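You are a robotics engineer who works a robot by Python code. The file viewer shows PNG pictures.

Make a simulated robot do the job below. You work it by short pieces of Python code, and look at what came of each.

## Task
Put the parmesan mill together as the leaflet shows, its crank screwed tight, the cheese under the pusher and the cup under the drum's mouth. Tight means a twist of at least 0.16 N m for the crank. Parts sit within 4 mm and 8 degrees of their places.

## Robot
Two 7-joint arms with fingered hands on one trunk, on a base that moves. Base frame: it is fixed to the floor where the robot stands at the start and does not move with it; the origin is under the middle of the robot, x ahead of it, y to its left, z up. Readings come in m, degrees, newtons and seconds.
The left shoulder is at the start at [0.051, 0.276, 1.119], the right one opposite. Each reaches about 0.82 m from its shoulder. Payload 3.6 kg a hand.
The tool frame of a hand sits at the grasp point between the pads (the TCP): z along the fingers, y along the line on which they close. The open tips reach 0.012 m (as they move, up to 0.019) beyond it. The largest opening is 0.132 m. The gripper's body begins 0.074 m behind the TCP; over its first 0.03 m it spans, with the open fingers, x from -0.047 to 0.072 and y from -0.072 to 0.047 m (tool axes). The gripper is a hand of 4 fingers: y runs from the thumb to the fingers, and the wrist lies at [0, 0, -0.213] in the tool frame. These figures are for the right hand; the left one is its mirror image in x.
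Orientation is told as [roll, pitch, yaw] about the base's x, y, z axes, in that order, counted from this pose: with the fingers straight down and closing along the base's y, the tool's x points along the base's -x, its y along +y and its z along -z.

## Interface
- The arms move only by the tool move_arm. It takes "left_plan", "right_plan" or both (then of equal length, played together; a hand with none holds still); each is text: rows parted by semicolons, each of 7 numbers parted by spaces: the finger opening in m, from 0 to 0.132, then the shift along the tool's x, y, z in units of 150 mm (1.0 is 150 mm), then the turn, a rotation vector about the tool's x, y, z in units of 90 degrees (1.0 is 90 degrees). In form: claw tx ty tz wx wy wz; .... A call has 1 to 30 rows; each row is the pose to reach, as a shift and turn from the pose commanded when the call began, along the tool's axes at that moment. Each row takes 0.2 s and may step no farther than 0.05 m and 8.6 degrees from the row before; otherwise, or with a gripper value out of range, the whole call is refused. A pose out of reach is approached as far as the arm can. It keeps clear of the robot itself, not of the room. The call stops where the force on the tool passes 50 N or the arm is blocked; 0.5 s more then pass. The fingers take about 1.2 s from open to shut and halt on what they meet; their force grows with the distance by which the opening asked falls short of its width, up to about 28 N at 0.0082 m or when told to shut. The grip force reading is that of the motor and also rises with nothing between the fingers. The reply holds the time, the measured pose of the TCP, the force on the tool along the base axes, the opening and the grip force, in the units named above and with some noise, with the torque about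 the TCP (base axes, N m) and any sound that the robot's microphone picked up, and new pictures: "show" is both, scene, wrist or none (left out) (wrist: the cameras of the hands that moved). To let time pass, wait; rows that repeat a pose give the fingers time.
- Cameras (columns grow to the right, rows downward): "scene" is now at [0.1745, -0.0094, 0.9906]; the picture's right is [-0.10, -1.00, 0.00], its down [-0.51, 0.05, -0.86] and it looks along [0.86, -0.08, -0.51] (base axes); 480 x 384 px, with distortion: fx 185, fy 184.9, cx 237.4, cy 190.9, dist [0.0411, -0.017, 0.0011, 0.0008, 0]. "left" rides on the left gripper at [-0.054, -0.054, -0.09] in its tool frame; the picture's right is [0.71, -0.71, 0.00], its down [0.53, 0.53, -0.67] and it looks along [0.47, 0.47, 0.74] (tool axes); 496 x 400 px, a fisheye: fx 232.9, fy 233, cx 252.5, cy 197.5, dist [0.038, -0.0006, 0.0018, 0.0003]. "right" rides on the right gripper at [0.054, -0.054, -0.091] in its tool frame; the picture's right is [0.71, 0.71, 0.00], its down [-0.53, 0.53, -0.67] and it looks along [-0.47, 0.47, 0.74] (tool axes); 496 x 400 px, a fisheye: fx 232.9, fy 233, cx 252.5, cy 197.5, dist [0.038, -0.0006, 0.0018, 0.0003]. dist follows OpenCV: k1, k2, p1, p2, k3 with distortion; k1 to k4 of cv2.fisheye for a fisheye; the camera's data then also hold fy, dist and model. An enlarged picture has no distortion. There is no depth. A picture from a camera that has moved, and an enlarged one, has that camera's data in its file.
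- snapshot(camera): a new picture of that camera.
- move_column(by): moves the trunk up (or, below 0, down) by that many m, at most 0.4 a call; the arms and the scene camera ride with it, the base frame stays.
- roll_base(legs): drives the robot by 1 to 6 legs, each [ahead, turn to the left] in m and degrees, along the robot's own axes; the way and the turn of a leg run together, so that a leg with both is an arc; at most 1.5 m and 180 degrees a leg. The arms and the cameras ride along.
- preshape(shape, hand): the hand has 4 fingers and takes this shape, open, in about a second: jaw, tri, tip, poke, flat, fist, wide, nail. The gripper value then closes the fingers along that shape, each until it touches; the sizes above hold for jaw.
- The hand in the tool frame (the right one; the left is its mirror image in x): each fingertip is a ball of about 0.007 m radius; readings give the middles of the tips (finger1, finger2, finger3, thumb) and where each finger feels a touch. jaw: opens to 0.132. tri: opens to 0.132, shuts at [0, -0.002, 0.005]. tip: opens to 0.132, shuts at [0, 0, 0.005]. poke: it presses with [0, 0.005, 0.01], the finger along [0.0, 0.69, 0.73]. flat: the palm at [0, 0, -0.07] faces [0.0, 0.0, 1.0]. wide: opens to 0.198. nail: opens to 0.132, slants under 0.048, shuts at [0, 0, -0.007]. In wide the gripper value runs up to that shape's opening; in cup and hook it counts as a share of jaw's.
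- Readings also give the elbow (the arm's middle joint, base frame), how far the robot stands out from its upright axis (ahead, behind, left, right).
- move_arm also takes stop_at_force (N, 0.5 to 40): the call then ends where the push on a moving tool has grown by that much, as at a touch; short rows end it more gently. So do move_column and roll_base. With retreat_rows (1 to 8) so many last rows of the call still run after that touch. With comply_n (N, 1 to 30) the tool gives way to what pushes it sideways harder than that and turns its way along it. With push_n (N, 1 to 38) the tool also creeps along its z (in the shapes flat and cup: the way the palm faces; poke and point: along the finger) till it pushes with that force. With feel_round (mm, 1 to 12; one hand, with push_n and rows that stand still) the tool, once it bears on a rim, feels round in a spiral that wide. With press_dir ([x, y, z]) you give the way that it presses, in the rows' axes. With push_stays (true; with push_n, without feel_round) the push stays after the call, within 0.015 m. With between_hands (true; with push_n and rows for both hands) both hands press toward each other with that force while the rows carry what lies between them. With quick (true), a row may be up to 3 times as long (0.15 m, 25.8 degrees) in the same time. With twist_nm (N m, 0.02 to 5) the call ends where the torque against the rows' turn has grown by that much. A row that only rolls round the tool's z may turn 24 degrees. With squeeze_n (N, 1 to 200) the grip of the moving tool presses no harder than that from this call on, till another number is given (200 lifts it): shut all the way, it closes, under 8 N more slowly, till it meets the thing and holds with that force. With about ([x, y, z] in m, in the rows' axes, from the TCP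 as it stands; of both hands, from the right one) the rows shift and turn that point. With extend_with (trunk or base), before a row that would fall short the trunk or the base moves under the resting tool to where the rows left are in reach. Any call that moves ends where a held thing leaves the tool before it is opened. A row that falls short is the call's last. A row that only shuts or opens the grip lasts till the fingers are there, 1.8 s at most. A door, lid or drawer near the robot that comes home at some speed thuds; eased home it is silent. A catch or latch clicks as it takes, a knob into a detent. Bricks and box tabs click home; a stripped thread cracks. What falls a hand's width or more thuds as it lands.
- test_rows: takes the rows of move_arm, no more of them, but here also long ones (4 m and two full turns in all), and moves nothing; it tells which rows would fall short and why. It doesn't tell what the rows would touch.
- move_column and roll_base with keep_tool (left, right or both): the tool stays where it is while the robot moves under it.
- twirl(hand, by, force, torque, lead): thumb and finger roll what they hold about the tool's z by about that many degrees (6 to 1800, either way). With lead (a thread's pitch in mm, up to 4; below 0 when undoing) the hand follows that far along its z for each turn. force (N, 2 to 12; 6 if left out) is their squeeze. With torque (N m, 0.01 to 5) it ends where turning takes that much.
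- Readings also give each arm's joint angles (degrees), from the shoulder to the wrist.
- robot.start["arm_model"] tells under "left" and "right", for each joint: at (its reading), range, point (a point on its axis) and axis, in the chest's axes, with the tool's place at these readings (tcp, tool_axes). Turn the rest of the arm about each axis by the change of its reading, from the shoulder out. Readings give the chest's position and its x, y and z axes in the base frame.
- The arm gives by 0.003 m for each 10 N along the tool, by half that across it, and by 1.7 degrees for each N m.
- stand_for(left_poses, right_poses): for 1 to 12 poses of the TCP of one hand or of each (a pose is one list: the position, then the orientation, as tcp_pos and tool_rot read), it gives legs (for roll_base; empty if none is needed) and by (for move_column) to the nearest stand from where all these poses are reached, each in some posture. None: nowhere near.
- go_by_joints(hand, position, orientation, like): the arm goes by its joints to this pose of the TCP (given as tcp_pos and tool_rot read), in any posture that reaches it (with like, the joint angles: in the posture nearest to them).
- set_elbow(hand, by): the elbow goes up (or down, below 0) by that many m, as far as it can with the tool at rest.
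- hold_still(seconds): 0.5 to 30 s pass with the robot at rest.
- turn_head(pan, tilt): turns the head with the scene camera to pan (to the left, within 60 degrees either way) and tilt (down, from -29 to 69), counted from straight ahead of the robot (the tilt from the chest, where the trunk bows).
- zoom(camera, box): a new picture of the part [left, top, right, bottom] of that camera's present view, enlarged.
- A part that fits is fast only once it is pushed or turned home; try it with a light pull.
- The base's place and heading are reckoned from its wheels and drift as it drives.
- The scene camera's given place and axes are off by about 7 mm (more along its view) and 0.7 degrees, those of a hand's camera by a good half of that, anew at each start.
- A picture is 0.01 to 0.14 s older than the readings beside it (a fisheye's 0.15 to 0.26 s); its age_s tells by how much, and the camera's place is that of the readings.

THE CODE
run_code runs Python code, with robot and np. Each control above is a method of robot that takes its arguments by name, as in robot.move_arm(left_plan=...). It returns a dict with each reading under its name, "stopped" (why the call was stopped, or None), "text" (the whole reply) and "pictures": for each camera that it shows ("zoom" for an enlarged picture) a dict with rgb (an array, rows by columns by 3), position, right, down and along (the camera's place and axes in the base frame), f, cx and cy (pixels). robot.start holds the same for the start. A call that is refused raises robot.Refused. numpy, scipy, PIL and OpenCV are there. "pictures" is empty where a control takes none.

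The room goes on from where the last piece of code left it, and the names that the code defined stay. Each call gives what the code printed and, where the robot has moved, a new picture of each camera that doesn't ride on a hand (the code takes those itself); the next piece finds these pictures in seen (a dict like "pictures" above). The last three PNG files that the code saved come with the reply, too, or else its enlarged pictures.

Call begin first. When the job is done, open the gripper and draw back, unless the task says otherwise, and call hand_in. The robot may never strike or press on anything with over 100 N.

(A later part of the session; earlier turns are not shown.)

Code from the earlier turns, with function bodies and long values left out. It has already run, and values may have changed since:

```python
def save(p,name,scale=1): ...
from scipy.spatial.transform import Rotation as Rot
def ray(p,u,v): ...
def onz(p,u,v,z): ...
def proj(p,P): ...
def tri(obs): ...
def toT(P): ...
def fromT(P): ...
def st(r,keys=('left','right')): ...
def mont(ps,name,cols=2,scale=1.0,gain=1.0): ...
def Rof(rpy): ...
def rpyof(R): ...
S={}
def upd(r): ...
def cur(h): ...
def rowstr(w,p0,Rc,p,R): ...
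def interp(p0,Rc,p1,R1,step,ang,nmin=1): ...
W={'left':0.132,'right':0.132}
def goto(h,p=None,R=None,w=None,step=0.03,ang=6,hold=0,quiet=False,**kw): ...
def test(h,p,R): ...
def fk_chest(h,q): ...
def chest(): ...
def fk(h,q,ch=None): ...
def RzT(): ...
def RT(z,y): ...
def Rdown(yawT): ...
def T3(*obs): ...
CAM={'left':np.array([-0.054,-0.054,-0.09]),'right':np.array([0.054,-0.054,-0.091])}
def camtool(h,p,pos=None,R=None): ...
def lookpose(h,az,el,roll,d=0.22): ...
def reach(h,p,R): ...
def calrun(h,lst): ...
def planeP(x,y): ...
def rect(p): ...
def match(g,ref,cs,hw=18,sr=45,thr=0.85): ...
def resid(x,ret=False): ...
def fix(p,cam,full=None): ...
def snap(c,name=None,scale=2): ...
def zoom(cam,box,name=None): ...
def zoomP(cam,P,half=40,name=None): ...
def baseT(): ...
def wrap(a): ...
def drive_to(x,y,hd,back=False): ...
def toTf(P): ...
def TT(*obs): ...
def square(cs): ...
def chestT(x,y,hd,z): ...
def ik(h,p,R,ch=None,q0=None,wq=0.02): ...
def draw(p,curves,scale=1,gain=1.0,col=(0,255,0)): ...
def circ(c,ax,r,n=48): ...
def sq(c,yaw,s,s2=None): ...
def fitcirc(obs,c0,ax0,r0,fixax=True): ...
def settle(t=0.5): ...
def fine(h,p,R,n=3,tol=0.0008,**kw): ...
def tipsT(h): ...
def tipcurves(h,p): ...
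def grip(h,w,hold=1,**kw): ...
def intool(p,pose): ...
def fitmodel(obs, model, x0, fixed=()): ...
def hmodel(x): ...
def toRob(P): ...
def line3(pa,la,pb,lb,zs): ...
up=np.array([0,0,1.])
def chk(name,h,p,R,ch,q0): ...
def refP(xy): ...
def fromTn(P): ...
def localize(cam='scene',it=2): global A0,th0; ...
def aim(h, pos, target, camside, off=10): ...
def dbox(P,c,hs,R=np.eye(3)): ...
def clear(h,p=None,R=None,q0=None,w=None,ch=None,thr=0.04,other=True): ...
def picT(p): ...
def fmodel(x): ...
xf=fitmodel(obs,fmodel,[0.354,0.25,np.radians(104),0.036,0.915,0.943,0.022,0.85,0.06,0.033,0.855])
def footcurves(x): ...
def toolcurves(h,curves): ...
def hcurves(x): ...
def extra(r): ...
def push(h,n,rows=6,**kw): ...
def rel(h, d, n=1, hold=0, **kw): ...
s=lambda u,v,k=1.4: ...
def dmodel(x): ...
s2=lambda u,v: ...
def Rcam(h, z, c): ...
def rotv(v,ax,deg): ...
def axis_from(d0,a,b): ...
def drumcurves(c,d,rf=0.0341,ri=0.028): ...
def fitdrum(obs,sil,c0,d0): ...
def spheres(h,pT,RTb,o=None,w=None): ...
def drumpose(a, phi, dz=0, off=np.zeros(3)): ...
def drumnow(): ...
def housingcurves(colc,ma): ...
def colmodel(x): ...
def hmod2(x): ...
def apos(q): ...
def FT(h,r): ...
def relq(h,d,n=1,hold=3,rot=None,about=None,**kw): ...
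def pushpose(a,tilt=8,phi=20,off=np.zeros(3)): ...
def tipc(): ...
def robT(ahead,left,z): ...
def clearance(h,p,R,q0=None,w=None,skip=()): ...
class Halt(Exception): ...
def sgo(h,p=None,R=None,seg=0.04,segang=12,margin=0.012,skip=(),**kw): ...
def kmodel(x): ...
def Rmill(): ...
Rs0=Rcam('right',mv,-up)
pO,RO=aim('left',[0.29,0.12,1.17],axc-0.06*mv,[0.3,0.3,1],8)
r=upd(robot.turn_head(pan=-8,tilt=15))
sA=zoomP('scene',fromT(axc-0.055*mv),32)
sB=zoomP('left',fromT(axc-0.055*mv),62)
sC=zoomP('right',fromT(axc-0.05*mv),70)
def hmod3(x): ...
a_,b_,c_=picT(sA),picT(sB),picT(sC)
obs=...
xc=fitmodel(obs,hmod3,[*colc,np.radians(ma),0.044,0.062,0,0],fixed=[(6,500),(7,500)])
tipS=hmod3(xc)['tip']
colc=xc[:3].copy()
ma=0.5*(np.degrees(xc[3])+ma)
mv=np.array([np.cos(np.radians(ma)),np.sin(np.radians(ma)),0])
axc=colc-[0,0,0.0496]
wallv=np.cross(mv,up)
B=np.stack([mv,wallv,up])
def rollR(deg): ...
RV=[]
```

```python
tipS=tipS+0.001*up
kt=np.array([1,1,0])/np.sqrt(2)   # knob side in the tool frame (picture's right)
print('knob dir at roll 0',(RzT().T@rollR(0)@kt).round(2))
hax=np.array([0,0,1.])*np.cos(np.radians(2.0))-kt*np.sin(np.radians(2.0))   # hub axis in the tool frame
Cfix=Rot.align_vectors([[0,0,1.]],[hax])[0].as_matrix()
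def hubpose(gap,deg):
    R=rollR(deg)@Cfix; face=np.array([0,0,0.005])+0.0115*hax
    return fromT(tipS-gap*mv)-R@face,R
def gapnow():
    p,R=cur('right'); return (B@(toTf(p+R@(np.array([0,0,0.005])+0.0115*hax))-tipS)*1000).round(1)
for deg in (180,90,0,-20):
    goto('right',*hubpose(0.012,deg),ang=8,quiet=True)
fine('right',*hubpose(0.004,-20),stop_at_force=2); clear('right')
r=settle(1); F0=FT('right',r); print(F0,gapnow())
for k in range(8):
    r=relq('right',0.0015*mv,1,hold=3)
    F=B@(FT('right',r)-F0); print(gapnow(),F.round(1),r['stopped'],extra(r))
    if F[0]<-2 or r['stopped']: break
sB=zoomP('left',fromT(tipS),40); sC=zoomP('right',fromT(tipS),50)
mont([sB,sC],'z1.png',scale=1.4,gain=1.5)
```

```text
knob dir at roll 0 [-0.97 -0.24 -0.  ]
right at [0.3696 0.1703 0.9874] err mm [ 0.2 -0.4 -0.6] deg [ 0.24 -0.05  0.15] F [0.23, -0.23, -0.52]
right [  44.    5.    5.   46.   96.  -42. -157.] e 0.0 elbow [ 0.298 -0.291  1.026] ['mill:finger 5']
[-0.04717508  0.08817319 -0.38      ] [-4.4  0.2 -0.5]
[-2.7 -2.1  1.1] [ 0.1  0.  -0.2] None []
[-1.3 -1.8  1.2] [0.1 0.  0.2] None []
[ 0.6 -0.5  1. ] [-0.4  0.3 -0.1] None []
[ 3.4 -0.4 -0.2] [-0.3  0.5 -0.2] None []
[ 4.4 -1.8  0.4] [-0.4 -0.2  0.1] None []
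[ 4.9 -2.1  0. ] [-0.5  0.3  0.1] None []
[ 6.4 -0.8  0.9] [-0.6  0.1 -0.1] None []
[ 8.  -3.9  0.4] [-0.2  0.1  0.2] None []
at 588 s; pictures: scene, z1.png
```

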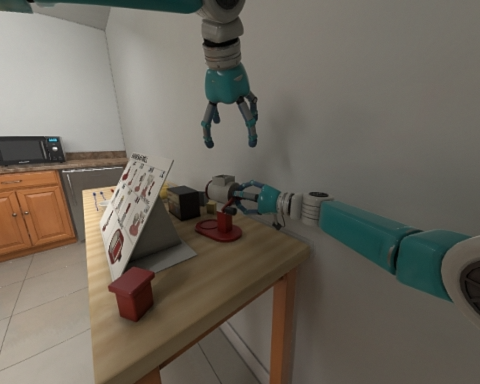

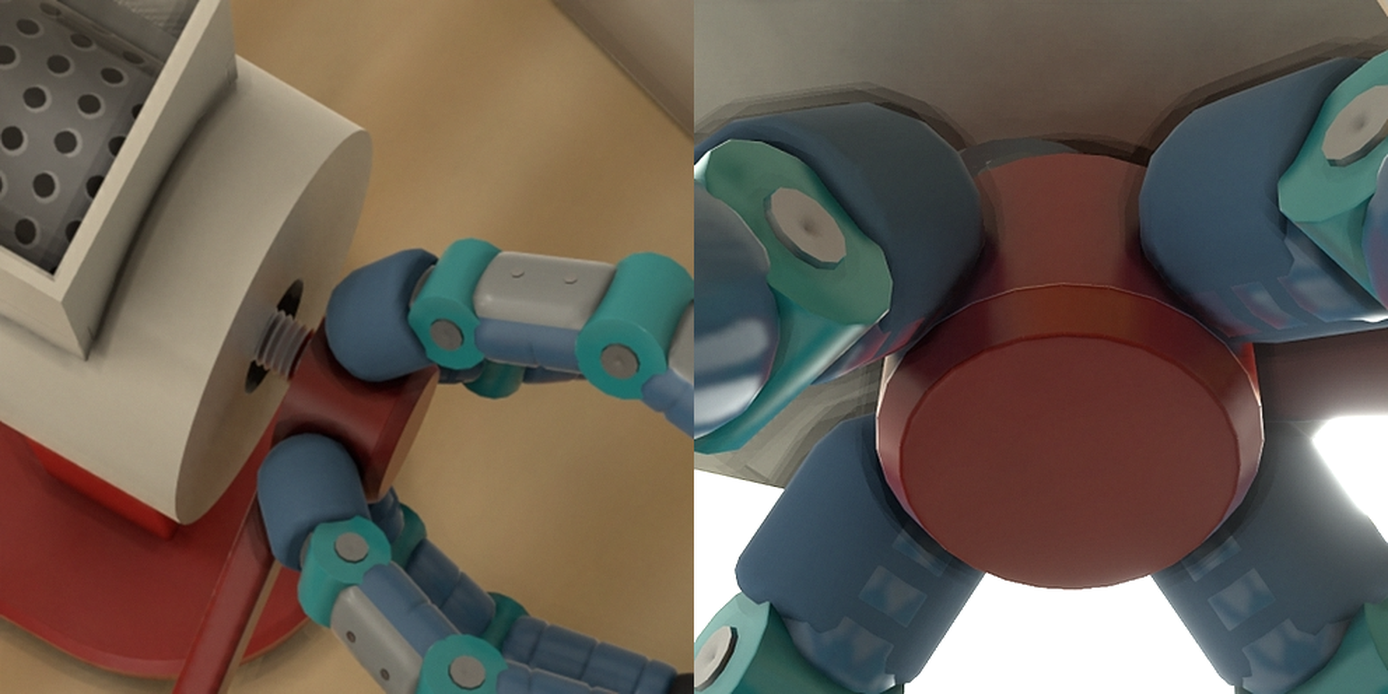

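```python
sB=zoomP('left',fromT(axc-0.005*mv),75); sA=zoomP('scene',fromT(axc-0.005*mv),32)
mont([sB,sA],'z1.png',scale=1.4,gain=1.5)
mont([RV[0][2],zoomP('left',fromT(tipS-0.015*mv-0.001*up),62)],'z2.png',scale=1.4,gain=1.5)
```

```text
at 588 s; pictures: z1.png, z2.png
```

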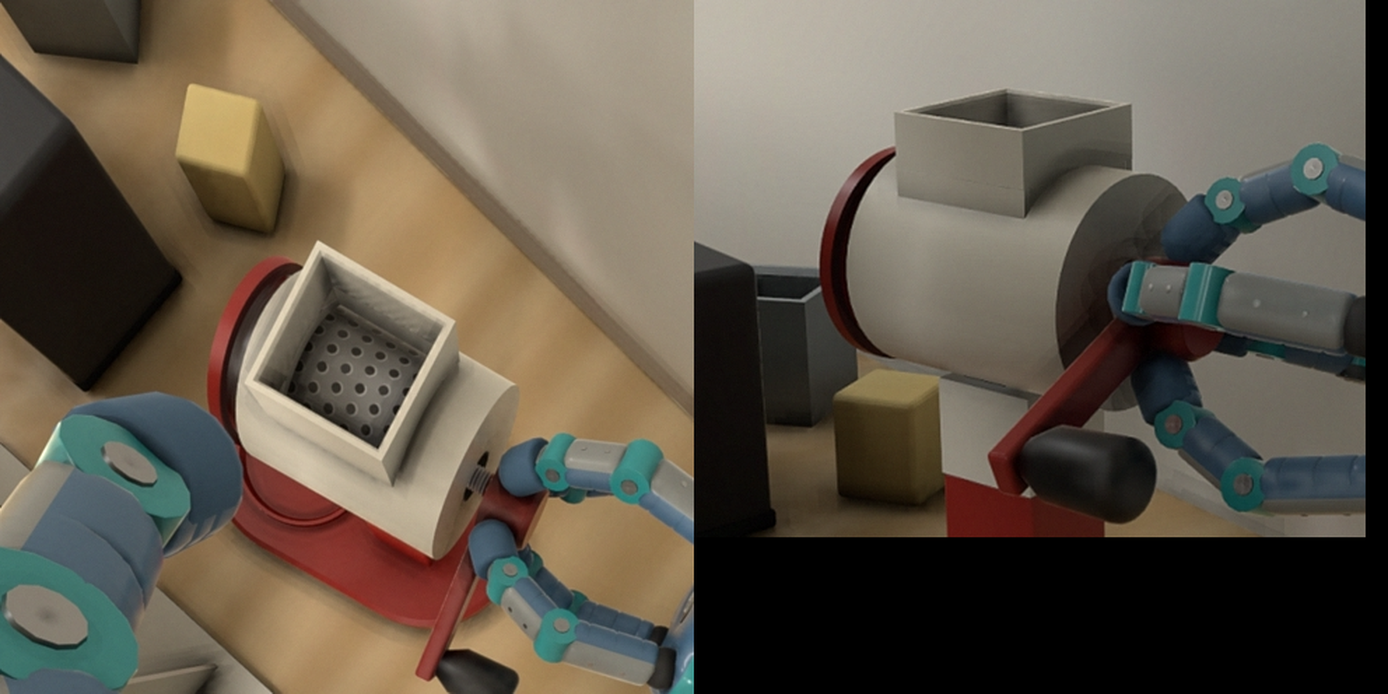

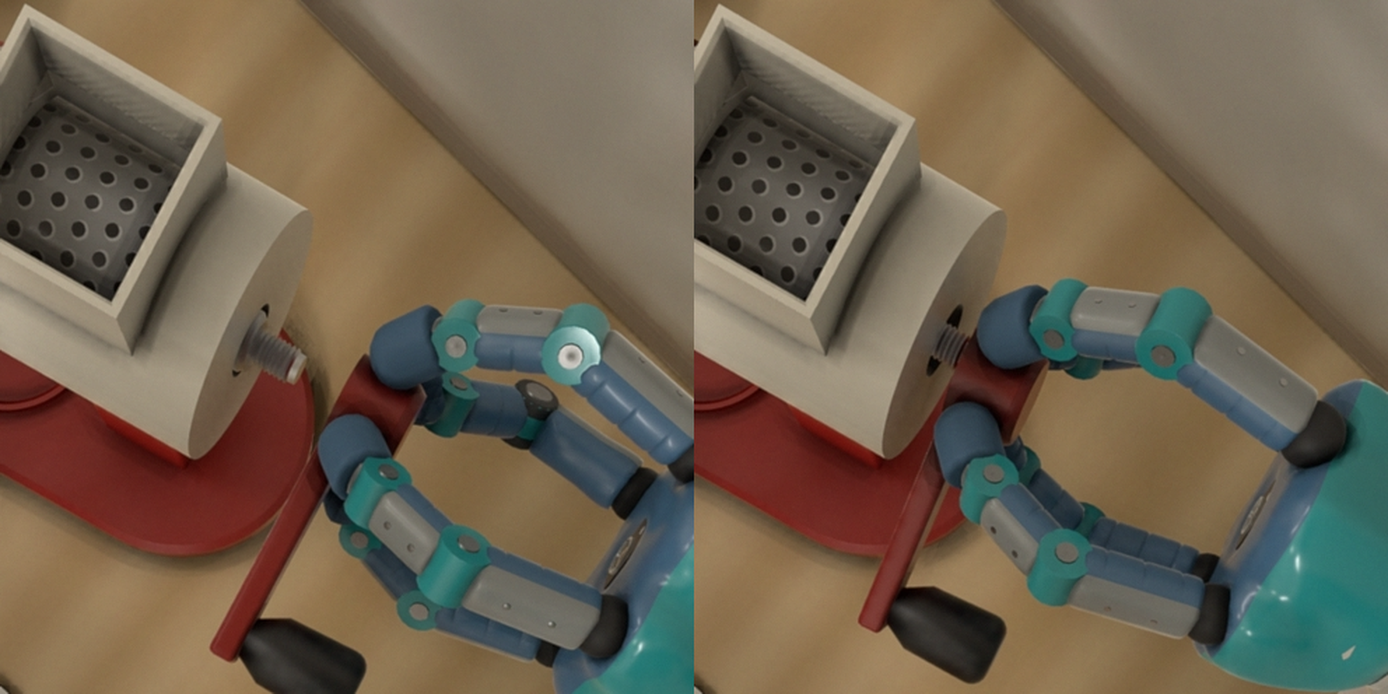

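```python
relq('right',-0.05*mv,8,hold=0); clear('right'); settle()
localize()
sA=zoomP('scene',fromT(axc-0.06*up),22); sC=zoomP('right',fromT(axc-0.065*up-0.018*mv),60)
mont([sA,sC],'z1.png',scale=1.4,gain=1.6)
sD=zoomP('scene',fromT(axc-0.05*up+0.03*mv),48); sB=zoomP('left',fromT(axc-0.06*up+0.05*mv),70)
bx=[np.array([[0.369,0.438,0.946],[0.286,0.437,0.95],[0.285,0.438,0.838],[0.37,0.437,0.84],[0.369,0.438,0.946]])]
mont([draw(z,footcurves(xf)+housingcurves(np.array([0.3525,0.2475,1.0404]),104.1)+bx,gain=1.5,scale=1.4) for z in(sD,sB)],'z2.png')
```

```text
right [  36.    7.    3.   59.   92.  -43. -148.] e 0.0 elbow [ 0.301 -0.327  0.997] ['mill:finger 40']
98 rms 0.19 dz -0.0001 [-0.08       -0.374      58.94800811] -> [-0.081 -0.374 58.357]
101 rms 0.15 dz -0.0001 [-0.081      -0.374      58.35732577] -> [-0.081 -0.374 58.357]
at 590 s; pictures: scene, z1.png, z2.png
```

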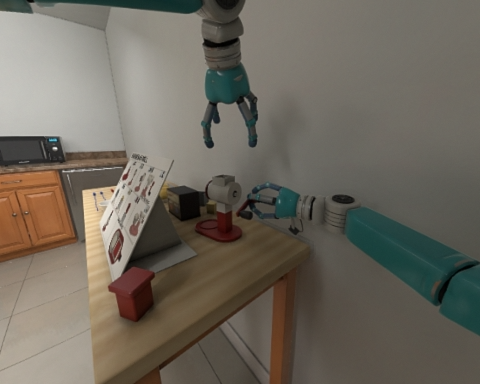

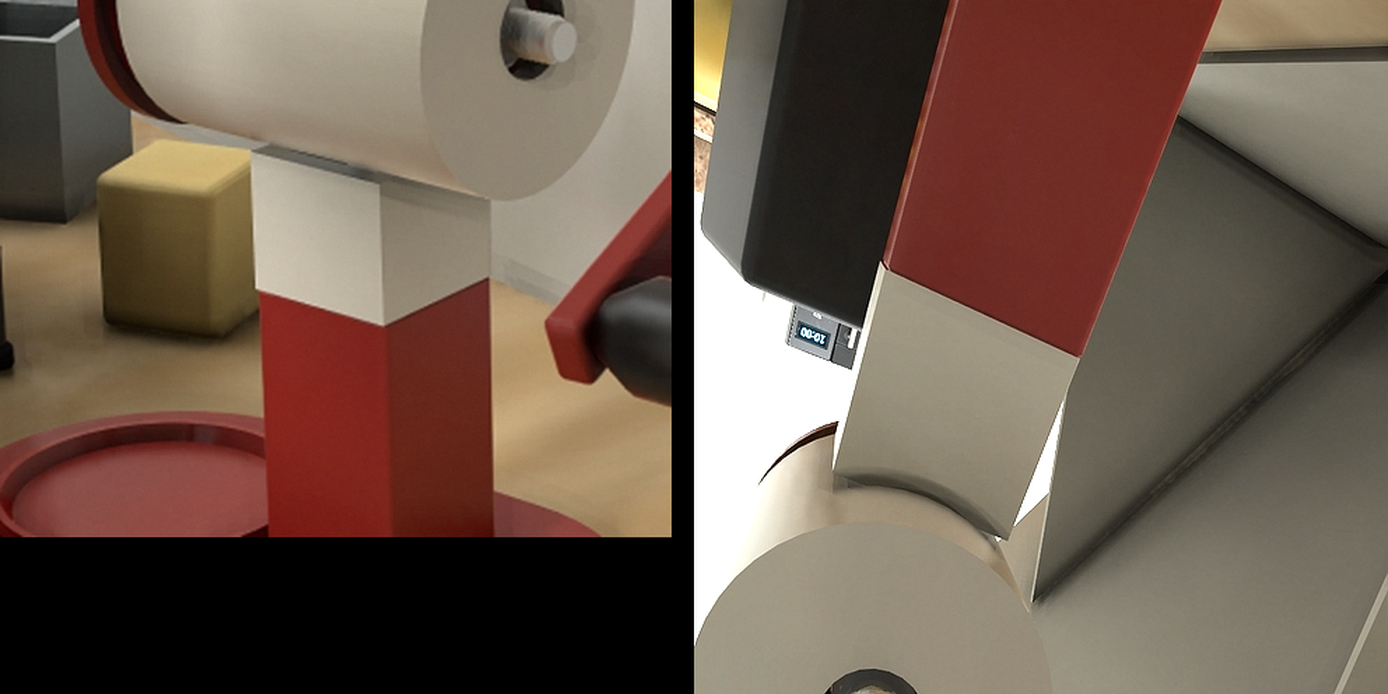

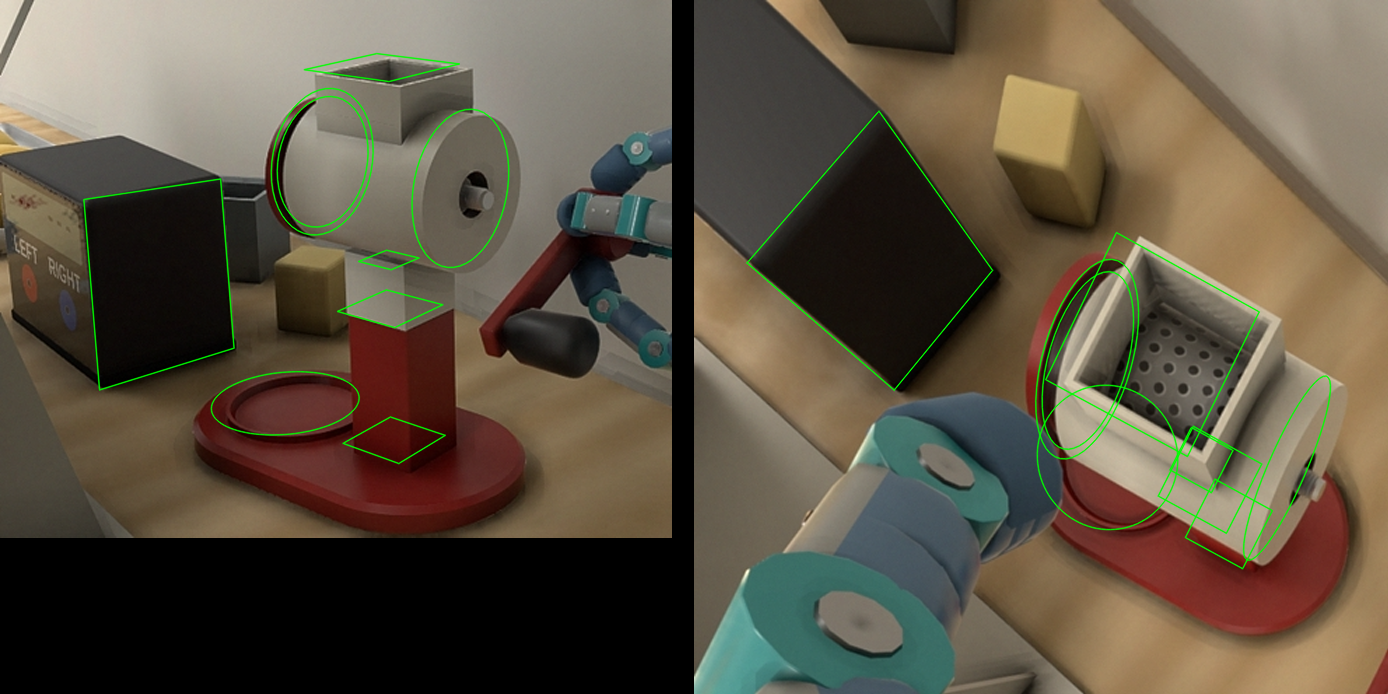

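```python
sgo('left',fromT([0.22,0.02,1.20]),RO,seg=0.06,step=0.03)
ims=[]
for sh in ('tri','tip'):
    r=upd(robot.preshape(shape=sh,hand='left')); print(sh,r['left_fingertips'])
    grip('left',0.068,2); ims.append(zoomP('scene',cur('left')[0]+[0,0,0.03],85))
mont(ims,'z1.png',scale=1.4,gain=1.3)
```

```text
left [  97.   24.  -61.   94. -117.   91.   27.] e 0.0 elbow [-0.127  0.064  1.304] []
tri [[-0.0725, 0.0005, 0.0055], [-0.0004, 0.0727, 0.0057], [0.0735, -0.0005, 0.0046], [0.0, -0.0727, 0.0057]]
left w 0.0673 gf 0.0 F [-0.1, -0.1, 0.1] None [[-0.0399, -0.0001, 0.0039], [0.0002, 0.0397, 0.0051], [0.0404, 0.0, 0.0052], [0.0005, -0.0401, 0.0046]] ['right_touch: [[0.0141, 0.0016, 0.0033], [0.0013, 0.0136, 0.0038], [-0.0131, -0.0007, 0.0037], [-0.0008, -0.0135, 0.0056]]']
tip [[-0.0908, -0.0007, -0.0041], [-0.0005, 0.0701, 0.0058], [0.0924, -0.0002, -0.006], [-0.0001, -0.0714, 0.0057]]
left w 0.0679 gf 0.0 F [-1.0, 0.3, -0.2] None [[-0.0924, 0.0, -0.0051], [0.0, 0.0405, 0.0053], [0.0973, -0.0001, -0.0101], [-0.0007, -0.0409, 0.0051]] ['right_touch: [[0.0138, 0.0014, 0.0037], [0.0008, 0.0141, 0.0042], [-0.0133, -0.0005, 0.0038], [-0.0009, -0.0126, 0.0048]]']
at 600 s; pictures: scene, z1.png
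```

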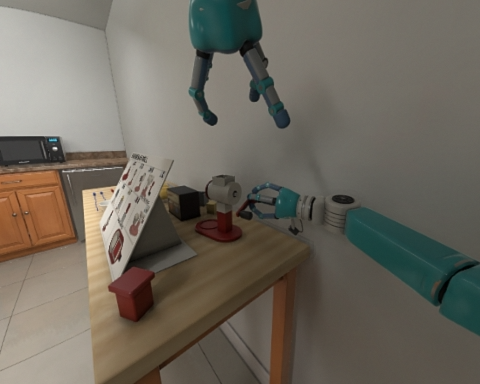

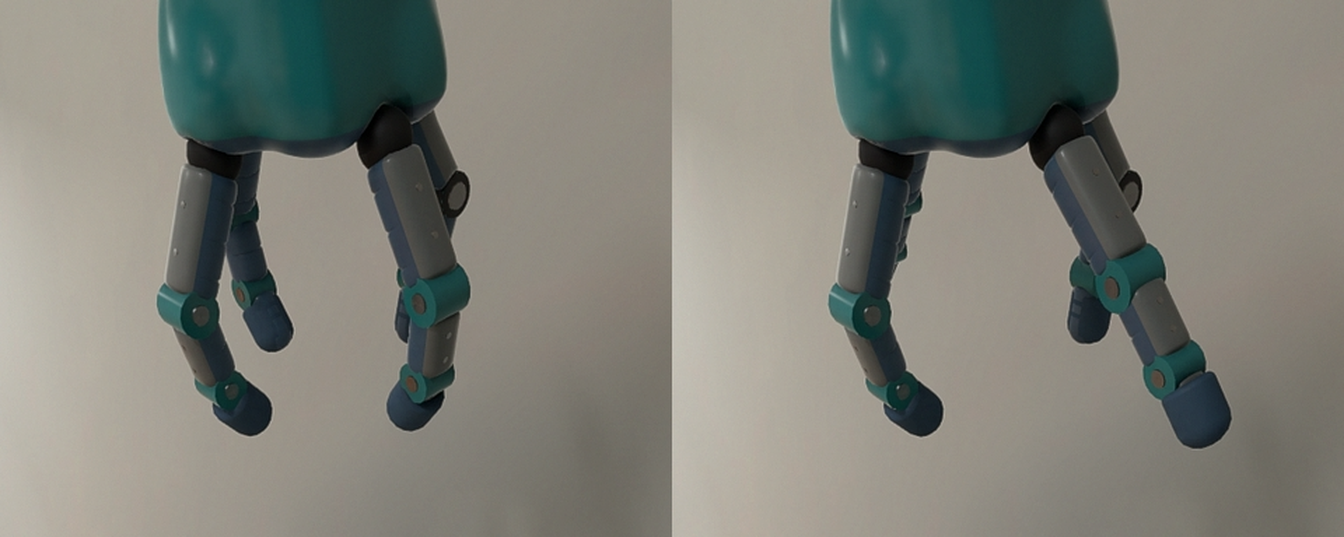

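```python
SHAPE={'left':'tip','right':'jaw'}
def spheres(h,pT,RTb,o=None,w=None):
    w=W[h] if w is None else w; R=RzT().T@RTb; sx=1 if h=='right' else -1; L=[]
    rt=w/2+0.007; rk=max(0.035+0.28*w,rt-0.005)
    for d in[(1,0),(0,1),(-1,0),(0,-1)]:
        prof=[(rt,0.005,0.009),((rt+rk)/2,-0.012,0.009),(rk,-0.03,0.011),((rk+0.036)/2,-0.055,0.011),(0.036,-0.08,0.011)]
        if SHAPE[h]=='tip' and d[1]==0: prof=[(0.036+(0.096-0.036)*t,-0.085+0.079*t,0.01) for t in np.linspace(0,1,7)]
        for r_,z_,s_ in prof: L.append(('spread' if (SHAPE[h]=='tip' and d[1]==0) else 'finger',[d[0]*r_,d[1]*r_,z_],s_))
    L+=[('palm',[0,0,-0.105],0.045),('palm',[0,0,-0.155],0.036),('wrist',[0,0,-0.213],0.047),('cam',[sx*0.058,-0.058,-0.1],0.02)]
    nm=[l[0] for l in L]; P=np.array([l[1] for l in L])@R.T+pT; rr=[l[2] for l in L]
    if o is not None:
        oT=np.array([toTf(x) for x in o]); t=np.linspace(0,1,12)[:,None]
        P=np.r_[P,oT[3]+(oT[5]-oT[3])*t,oT[1]+(oT[3]-oT[1])*t]; rr+=list(np.linspace(0.06,0.045,12))+[0.07]*12; nm+=['fore']*12+['upper']*12
    return nm,P,np.array(rr)
colc=np.array([0.3545,0.241,1.039]); axc=colc-[0,0,0.0496]
def pinchpose(a,th,dz=0,sgn=1,off=np.zeros(3)):
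    z=-mv*np.cos(np.radians(th))-up*np.sin(np.radians(th))
    return fromT(axc+a*mv+dz*up+off-0.005*z),RT(z,sgn*wallv)
for stand in [(-0.175,0.31,18,1.25),(-0.17,0.32,12,1.25),(-0.17,0.32,12,1.20)]:
    ch=chestT(*stand); print(stand)
    for sg in(1,-1): clear('left',*pinchpose(0.043,42,0,sg),w=0.068,ch=ch,q0=[90,30,-100,70,-60,20,0]); 
    clear('left',*pinchpose(0.0,55,0.04),w=0.05,ch=ch,q0=[90,30,-100,70,-60,20,0])
    clear('right',fromT(axc-0.065*mv),rollR(90),w=0.03,ch=ch,q0=[40,45,-30,60,130,-80,0])
print((RzT().T@pinchpose(0.043,42,0,1)[1]@CAM['left']).round(3),(RzT().T@pinchpose(0.043,42,0,-1)[1]@CAM['left']).round(3))
```

```text
(-0.175, 0.31, 18, 1.25)
left [ 109.   -6. -144.   51. -127.  -40.  -16.] e 0.0 elbow [0.083 0.524 1.3  ] ['mill:finger -3']
left [ 87.   7. -93.  52. -39.  36.  29.] e 0.0 elbow [0.086 0.605 1.227] ['leaf:fore 18', 'mill:finger -3']
left [  94.   -9.  -82.   30.  -59.   56. -138.] e 0.1 elbow [0.081 0.514 1.245] ['mill:finger -7']
right [ 27.  40. -14.  57. 134. -90. -53.] e 0.0 elbow [ 0.143 -0.076  1.052] ['mill:finger 6']
(-0.17, 0.32, 12, 1.25)
left [ 110.    3. -139.   64. -124.  -31.  -24.] e 0.0 elbow [0.115 0.545 1.326] ['mill:finger -3']
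left [ 89.  16. -99.  65. -38.  26.  35.] e 0.0 elbow [0.121 0.632 1.249] ['leaf:fore 32', 'mill:finger -3']
left [  92.    4.  -84.   50.  -65.   49. -124.] e 0.1 elbow [0.121 0.563 1.255] ['mill:finger -7']
right [ 36.  35. -20.  46. 133. -94. -56.] e 0.0 elbow [ 0.143 -0.056  1.064] ['mill:finger 6']
(-0.17, 0.32, 12, 1.2)
left [  82.   19.  -78.   69.  -69.   39. -125.] e 0.0 elbow [0.116 0.655 1.177] ['leaf:fore -3', 'mill:finger -3']
left [ 95.  19. -99.  69. -36.  28.  39.] e 0.0 elbow [0.121 0.638 1.237] ['leaf:fore 28', 'mill:finger -3']
left [  97.    6.  -82.   52.  -64.   53. -122.] e 0.0 elbow [0.122 0.568 1.234] ['mill:finger -7']
right [ 34.  39. -17.  58. 134. -91. -47.] e 0.0 elbow [ 0.137 -0.075  1.02 ] ['mill:finger 6']
[-0.06   0.017  0.1  ] [0.028 0.113 0.02 ]
at 600 s; pictures: none, as the robot has not moved
```

```python
sgo('right',fromT([0.33,0.02,1.20]),rollR(60),seg=0.05,segang=20,ang=7,step=0.025)
sgo('left',fromT(robT(0.42,0.20,1.22)),RO,seg=0.06,step=0.03)
r=upd(robot.move_column(by=0.14)); print(r['stopped'],S['chest position']); clear('right'); clear('left'); print(S['stands out'],toRob(S['right_elbow']).round(3))
```

```text
right [ 31.   8.   7. 115.  54. -63.  -9.] e 0.0 elbow [ 0.296 -0.357  0.979] ['other:finger-finger 31']
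left [ 79.  70. -41. 132. -99.  90.  19.] e 0.0 elbow [-0.383  0.1    1.295] []
None [-0.0065, -0.3227, 1.3698]
right [ 31.  27.  -7. 114.  59. -45.   4.] e 0.0 elbow [ 0.376 -0.408  1.15 ] []
left [  74.   66.  -36.  133. -102.   95.   19.] e 0.0 elbow [-0.373  0.104  1.413] []
[0.579, 0.253, 0.575, 0.474] [ 0.212 -0.405  1.15 ]
at 612 s; pictures: scene
```

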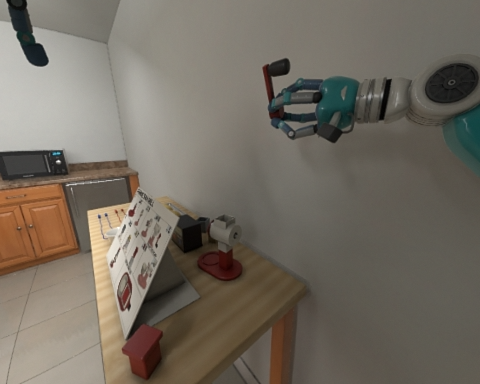

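```python
r=upd(robot.roll_base(legs=[[0,67],[0.57,0]])); print(r['stopped'],baseT())
drive_to(-0.40,0.258,14)
r=upd(robot.turn_head(pan=-5,tilt=35)); settle(); localize(); print(S['right_gripper_width'])
```

```text
None [-4.12000000e-01  9.50000000e-02  1.27857166e+02]
[[0, -42.06766481784726], [0.1634411208967927, 0], [0, -71.78950159669782]] None [-0.408       0.326      13.25716641]
108 rms 0.14 dz 0.0002 [-0.41        0.328      12.85716641] -> [-0.396  0.332 13.8  ]
108 rms 0.11 dz 0.0002 [-0.396       0.332      13.79959603] -> [-0.396  0.332 13.793]
0.0245
at 628 s; pictures: scene, 966_zoom.png
```

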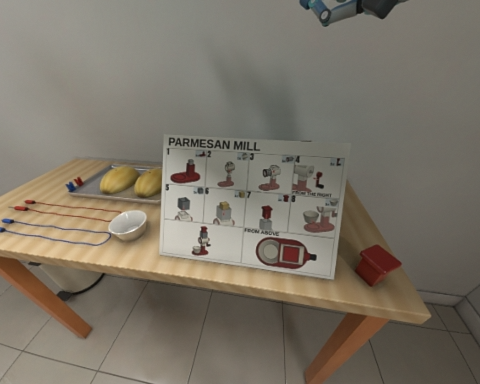

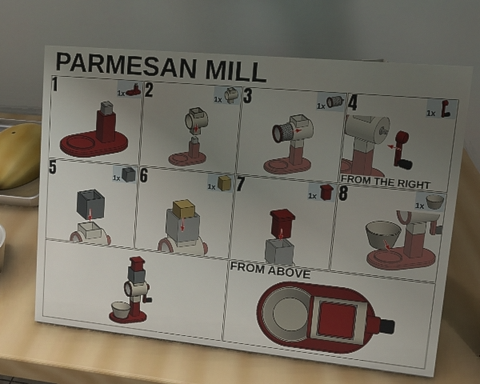

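```python
r=upd(robot.roll_base(legs=[[0,-27],[0.125,0]])); print(r['stopped'],baseT())
r=upd(robot.roll_base(legs=[[0,float(14-baseT()[2])]])); print(r['stopped'],baseT()); settle(); localize()
b=baseT(); d=(-0.172-b[0])/np.cos(np.radians(b[2])); print('end',b[:2]+d*np.array([np.cos(np.radians(b[2])),np.sin(np.radians(b[2]))]))
```

```text
None [ -0.271        0.316      -14.60720459]
None [-0.272       0.294      14.29279541]
108 rms 0.12 dz 0.0003 [-0.271       0.293      15.09279541] -> [-0.271  0.294 15.093]
108 rms 0.12 dz 0.0003 [-0.271       0.294      15.09297933] -> [-0.27   0.294 15.099]
end [-0.172       0.32044143]
at 634 s; pictures: scene, 973_zoom.png
```

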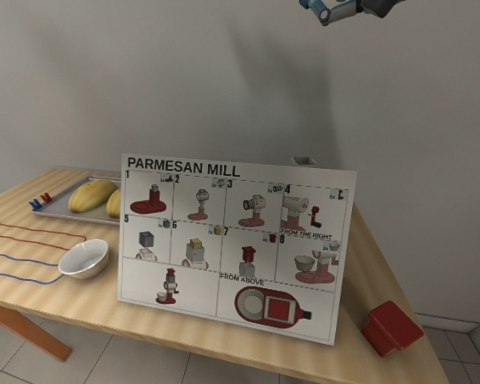

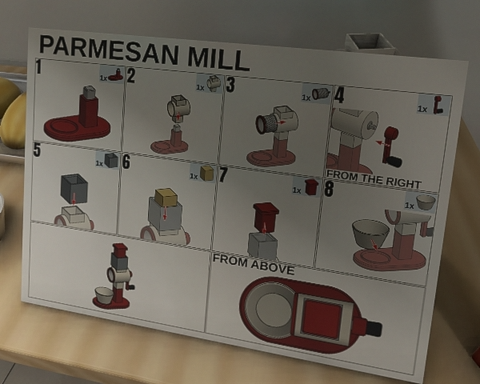

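```python
r=upd(robot.roll_base(legs=[[0.098,0]])); print(r['stopped'],baseT())
r=upd(robot.turn_head(pan=-12,tilt=40)); settle(); localize(); clear('right'); clear('left'); print(toT(cur('right')[0]),toT(cur('left')[0]))
sgo('right',fromT([0.36,0.10,1.30]),rollR(60),seg=0.05,step=0.025)
r=upd(robot.move_column(by=-0.10)); print(r['stopped'],S['chest position']); clear('right'); clear('left')
pA,RA=pinchpose(0.10,50,0.17)
print(reach('left',pA,RA)[1][:200]); clear('left',pA,RA)
print(reach('right',fromT(axc-0.13*mv),rollR(0))[1][:200]); clear('right',fromT(axc-0.13*mv),rollR(0))
```

```text
None [-0.174       0.32       14.29945661]
107 rms 0.11 dz 0.0003 [-0.174       0.32       14.29945661] -> [-0.173  0.321 14.275]
108 rms 0.11 dz 0.0003 [-0.173       0.321      14.27475932] -> [-0.173  0.321 14.271]
right [ 31.  28.  -7. 114.  59. -45.   4.] e 0.0 elbow [ 0.128 -0.019  1.152] []
left [  74.   65.  -36.  133. -102.   95.   19.] e 0.0 elbow [-0.053  0.87   1.414] []
[0.391 0.32  1.339] [0.179 0.618 1.355]
right [  31.   44.   11.   72.  129. -101.  -51.] e 0.0 elbow [ 0.136 -0.099  1.206] []
None [0.2137, 0.3395, 1.2713]
right [  33.   37.   21.   72.  120. -107.  -46.] e 0.0 elbow [ 0.144 -0.068  1.091] []
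left [  73.   64.  -34.  133. -102.   97.   19.] e 0.0 elbow [-0.047  0.87   1.308] []
every row is in reach
left fingertips at the last pose, as now bent (base frame): [[0.65, 0.051, 1.225], [0.706, 0.102, 1.159], [0.687, 0.193, 1.108], [0.627, 0.122, 1.159]]
left [  78.   14.  -45.   71.  -95.   76. -117.] e 0.0 elbow [0.095 0.659 1.231] []
every row is in reach
right fingertips at the last pose, as now bent (base frame): [[0.596, -0.103, 0.978], [0.596, -0.103, 1.002], [0.62, -0.109, 1.002], [0.62, -0.109, 0.978]]
right [  46.   34.   -1.   12.  111. -114. -161.] e 1.6 elbow [ 0.19  -0.02   1.127] []
at 646 s; pictures: scene, 980_zoom.png
```

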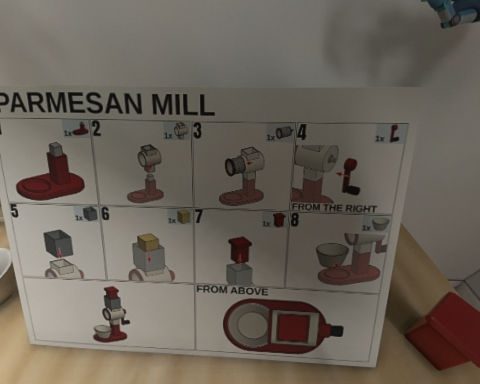

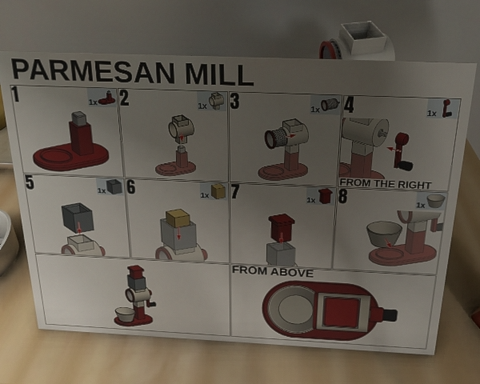

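```python
sgo('left',fromT([0.27,0.45,1.27]),RA,seg=0.05,segang=15,step=0.025,ang=6,w=0.085)
r=upd(robot.move_column(by=-0.03)); print(r['stopped'],S['chest position'])
sgo('left',pA,RA,step=0.02)
r=upd(robot.set_elbow(hand='left',by=0.08)); clear('left')
sgo('right',fromT(axc-0.115*mv+0.09*up),rollR(180),seg=0.05,segang=24,step=0.025,ang=8)
sgo('right',fromT(axc-0.11*mv),rollR(180),seg=0.03); settle(1)
sB=zoomP('left',fromT(axc+0.0*mv+0.01*up),62); sC=zoomP('right',fromT(axc-0.03*mv+0.02*up),80)
mont([sB,sC],'z1.png',scale=1.4,gain=1.4)
mont([draw(z,housingcurves(colc,ma),gain=1.4) for z in(sB,sC)],'z2.png')
```

```text
left [  81.   35.  -39.   89.  -80.   85. -110.] e 0.0 elbow [0.064 0.757 1.284] []
None [0.2132, 0.3388, 1.2409]
left [  84.   18.  -50.   70.  -86.   73. -116.] e 0.0 elbow [0.099 0.666 1.24 ] []
left [  99.   26.  -77.   71.  -59.   55. -121.] e 0.0 elbow [0.091 0.678 1.319] []
right [ 33.  44.  -5.  59. 133. -98.  50.] e 0.0 elbow [ 0.145 -0.09   1.076] []
right [  35.   38.   -8.   42.  128. -103.   35.] e 0.0 elbow [ 0.152 -0.058  1.061] ['mill:finger 35']
at 672 s; pictures: scene, z1.png, z2.png
```

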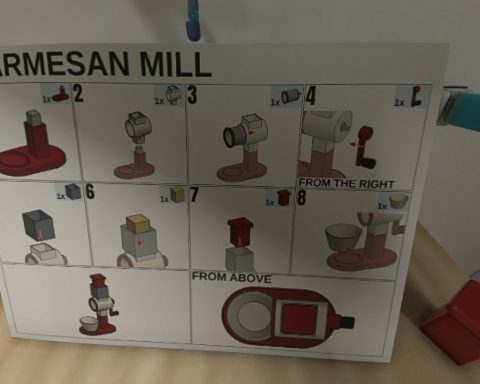

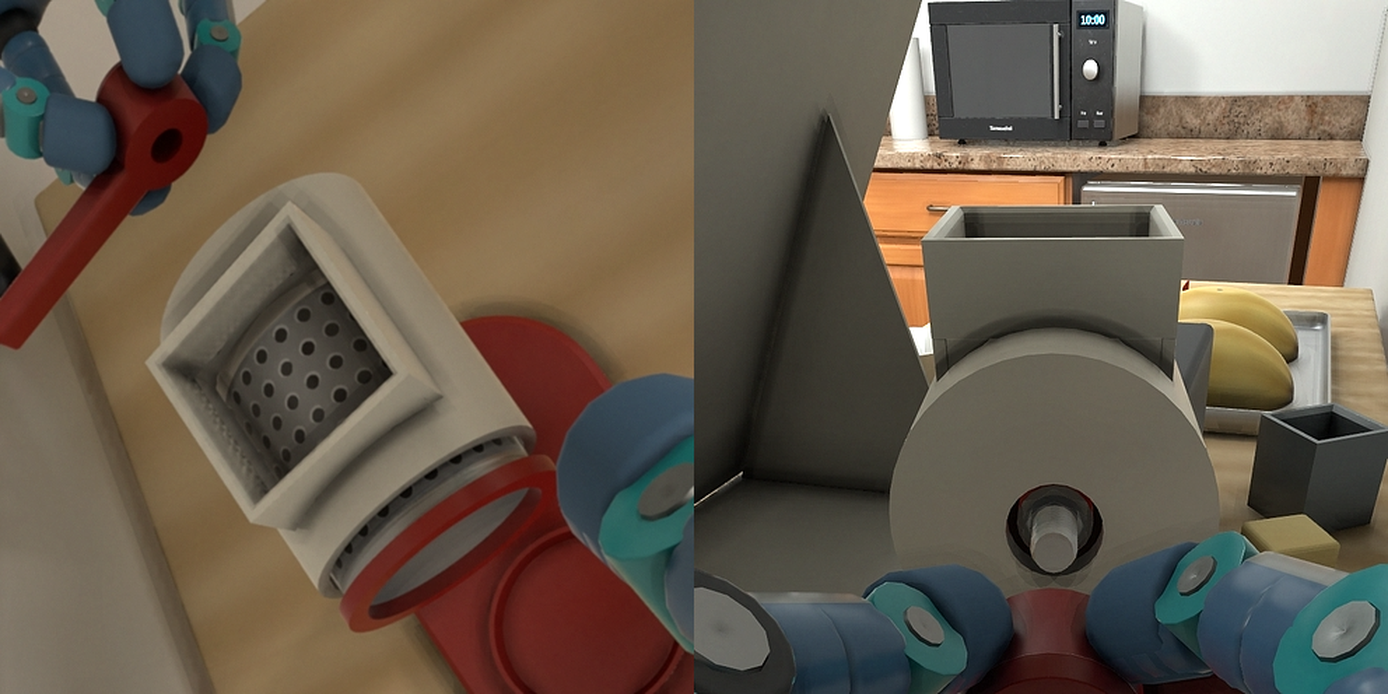

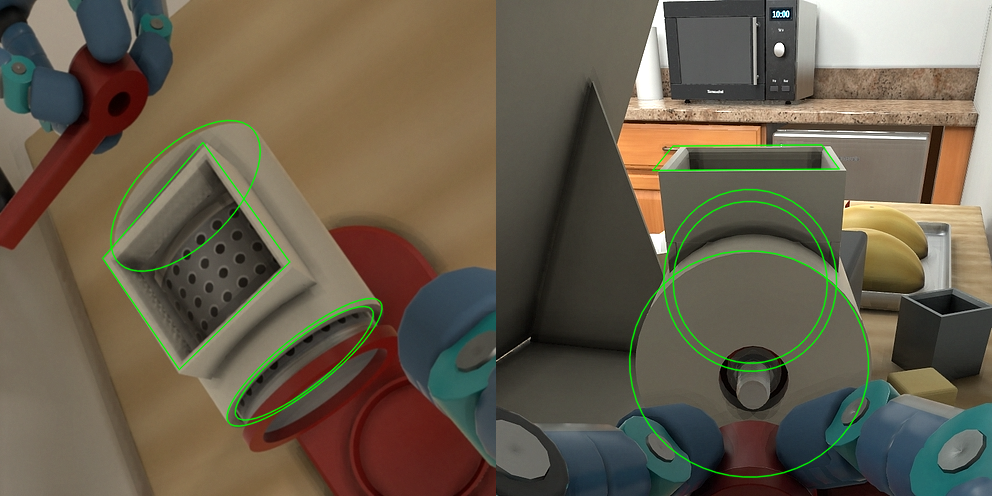

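```python
def setmill(xc,blend=1.0):
    global colc,ma,mv,axc,wallv,B
    colc=np.array(xc[:3]).copy(); ma=blend*np.degrees(xc[3])+(1-blend)*ma; mv=np.array([np.cos(np.radians(ma)),np.sin(np.radians(ma)),0]); axc=colc-[0,0,0.0496]; wallv=np.cross(mv,up); B=np.stack([mv,wallv,up]); print(colc.round(4),round(ma,2))
a_,b_=picT(sB),picT(sC)
obs=[(a_,k,[s(*v)]) for k,v in {'- +':(289,201),'- -':(146,361),'+ -':(251,523),'+ +':(409,372)}.items()]+[(b_,k,[s2(*v)]) for k,v in {'- +':(921,240),'- -':(1184,239),'+ +':(951,207),'+ -':(1162,205),'tip':(1053,552)}.items()]
obs+=[(b_,'back',[s2(*a) for a in[(890,510),(1220,505),(1053,353),(935,398),(1175,398)]]),(a_,'mo',[s(*a) for a in[(322,590),(345,535),(420,460),(500,426),(536,437)]])]
xc=fitmodel(obs,hmod3,[*colc,np.radians(ma),0.044,0.052,0,-0.0015],fixed=[(6,300),(7,300)]); setmill(xc,0.6)
a_=picT(sB)
cD5,dD5=fitdrum([(a_,'m',[s(*a) for a in[(352,628),(375,575),(450,510),(520,477),(556,482)]]),(a_,'mi',[s(*a) for a in[(369,610),(400,565),(465,512),(534,490),(470,565)]])],[],axc+0.05*mv,-mv); print(apos(cD5))
for ps in (pinchpose(0.02,55,0.08),pinchpose(0.0,55,0.0415)): clear('left',*ps,w=0.07)
```

```text
x [ 3.5540e-01  2.4160e-01  1.0383e+00  1.8136e+00  4.1900e-02  4.9300e-02
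 -1.0000e-04 -1.5000e-03] rms 0.8 max 1.73
[0.3554 0.2416 1.0383] 103.92
x [0.3447 0.2894 0.9815 0.0167 0.0147 0.0341 0.0271] rms 0.31 max 0.65
[48.9  1.2 -7.2]
left [  97.    5.  -82.   49.  -62.   54. -126.] e 0.0 elbow [0.106 0.575 1.271] ['mill:finger 23']
left [  94.   -2.  -82.   40.  -62.   53. -130.] e 0.0 elbow [0.102 0.543 1.244] ['mill:finger 1']
at 672 s; pictures: none, as the robot has not moved
```

```python
sgo('left',*pinchpose(0.02,55,0.085),w=0.07,seg=0.03)
fine('left',*pinchpose(0.0,55,0.066))
goto('left',*pinchpose(0.0,55,0.041),step=0.005,stop_at_force=2.5,quiet=True); fine('left',*pinchpose(0.0,55,0.040),stop_at_force=2.5); clear('left')
sC=zoomP('right',fromT(axc-0.03*mv+0.03*up),80)
r=settle(1); F0=FT('left',r)
grip('left',0.054,2,squeeze_n=4); grip('left',0.044,3,squeeze_n=4); r=grip('left',0.040,4,squeeze_n=10); print((B@(FT('left',r)-F0)).round(1))
sD=zoomP('right',fromT(axc-0.03*mv+0.03*up),80); sB=zoomP('left',fromT(axc+0.03*up),100)
mont([sC,sD,sB],'z1.png',cols=3,gain=1.4)
```

```text
left [  97.    6.  -81.   50.  -63.   55. -125.] e 0.0 elbow [0.106 0.576 1.274] ['mill:finger 29']
left at [0.3553 0.2445 1.0589] err mm [0.6 0.  0.1] deg [-0.14  0.13 -0.06] F [-0.34, -0.14, 0.22]
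left at [0.356  0.2451 1.0326] err mm [ 1.3  0.7 -0.2] deg [-0.27 -0.15 -0.19] F [-0.22, -0.34, -0.31]
left [  93.   -2.  -81.   39.  -63.   54. -131.] e 0.0 elbow [0.101 0.543 1.241] ['mill:finger -2']
left w 0.0527 gf 0.0 F [0.3, 0.0, -1.0] None [[-0.0951, 0.0001, -0.0091], [0.0, 0.0337, 0.0049], [0.0961, 0.0002, -0.0095], [0.0, -0.0333, 0.0044]] ['right_touch: [[0.0132, 0.0008, 0.0041], [0.0013, 0.0141, 0.0046], [-0.0151, -0.0004, 0.0042], [-0.0007, -0.0133, 0.0041]]']
left w 0.0477 gf 3.8 F [0.4, 0.1, -1.7] None [[-0.0844, -0.0011, -0.0008], [-0.0006, 0.0303, 0.0042], [0.0856, 0.0004, -0.001], [0.0011, -0.0299, 0.005]] ['left_touch: [-, [0.0005, 0.0247, 0.0045], -, [0.0003, -0.0249, 0.0049]]', 'right_touch: [[0.0129, 0.0007, 0.0042], [0.001, 0.0136, 0.0039], [-0.0133, 0.0002, 0.0045], [-0.0016, -0.0137, 0.0047]]']
left w 0.0463 gf 10.6 F [-1.2, -1.0, 0.0] None [[-0.0758, 0.0007, 0.0035], [0.0003, 0.0288, 0.0049], [0.0763, 0.0, 0.0035], [-0.0002, -0.0286, 0.0043]] ['left_touch: [-, [0.0006, 0.0248, 0.0054], -, [-0.0002, -0.0246, 0.0051]]', 'right_touch: [[0.0132, 0.0007, 0.0035], [0.0011, 0.014, 0.0038], [-0.0136, 0.0002, 0.0037], [-0.0003, -0.0119, 0.0043]]']
[-0.  -0.1  0.2]
at 691 s; pictures: scene, z1.png
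```

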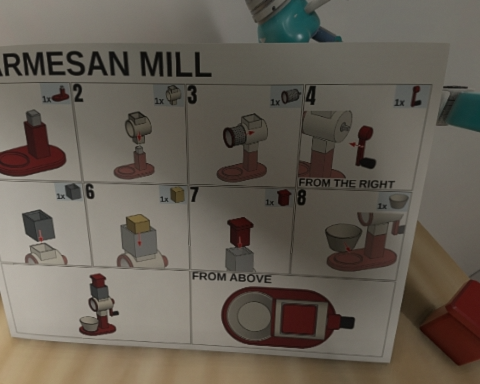

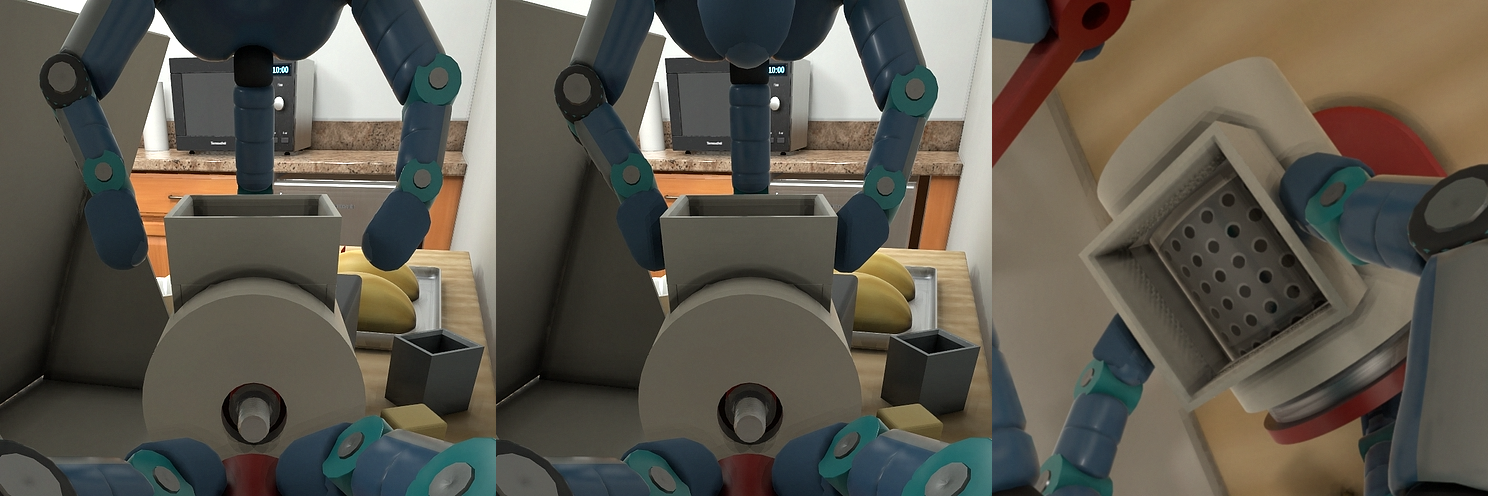

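```python
def stepF(h,d,n=1,hold=4,**kw):
    r=relq(h,d,n,hold=hold,**kw); F=B@(FT(h,r)-F0); print(apos(toTf(cur(h)[0])),'F',F.round(1),'T',(B@(np.array(r[h+'_wrist_torque'])@RzT())).round(2),r['stopped'],extra(r)); return F,r
print(apos(toTf(cur('left')[0])))
tot=0
for k in range(5):
    F,r=stepF('left',0.0007*up); tot+=0.0007
    if F[2]<-3.8: break
sE=zoomP('right',fromT(axc-0.03*mv+0.03*up),80)
F,r=stepF('left',-tot*up)
for k in range(8):
    F,r=stepF('left',-0.0012*up+np.clip(F[0]*0.0002,-.0005,.0005)*mv+np.clip(F[1]*0.0002,-.0005,.0005)*wallv)
    if F[2]>12: break
print(r.get('left_touch'))
sF=zoomP('right',fromT(axc-0.03*mv+0.03*up),80)
mont([sD,sE,sF],'z1.png',cols=3,gain=1.4)
```

```text
[ 3.2  1.5 43.7]
[ 2.9  1.1 45.1] F [-0.3 -0.3 -0. ] T [ 0.    0.   -0.01] None []
[ 3.8  0.5 44.7] F [-0.2 -0.1 -0.3] T [-0.02  0.01 -0.03] None []
[ 3.3  1.  47. ] F [-0.3  0.1 -2. ] T [-0.02 -0.   -0.01] None []
[ 3.3  1.1 47. ] F [-0.2 -0.1 -2.1] T [0.   0.   0.02] None []
[ 4.1 -0.2 48.1] F [-0.  -0.1 -1.9] T [ 0.01  0.06 -0.02] None []
[ 4.   0.4 43.1] F [-0.8  1.1  1.6] T [-0.   -0.04  0.  ] None []
[ 3.8  0.9 42.9] F [-1.   0.7  3. ] T [-0.01 -0.02  0.03] None []
[ 2.2  0.2 43.5] F [-2.5  1.4  4.4] T [-0.04 -0.02 -0.03] None ['heard: snap']
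[ 2.2  0.8 43. ] F [-2.3  0.1  6.1] T [0.04 0.02 0.  ] None []
[ 2.4  0.5 43. ] F [-1.   0.2  6.2] T [-0.01 -0.01  0.01] None []
[ 2.4  0.5 42.6] F [-1.   0.1  7.4] T [ 0.   -0.02  0.  ] None []
[ 2.5  1.5 42.5] F [-0.4  0.2  9.6] T [ 0.03 -0.05 -0.04] None []
[ 2.5  1.5 42.3] F [-0.4  0.1  9.9] T [ 0.05 -0.03 -0.05] None []
[ 2.4  0.4 40.8] F [-0.4  0.5 11.7] T [ 0.07 -0.03 -0.04] None []
[None, [-0.0001, 0.0251, 0.0036], None, [-0.0001, -0.025, 0.0052]]
at 712 s; pictures: scene, z1.png
```

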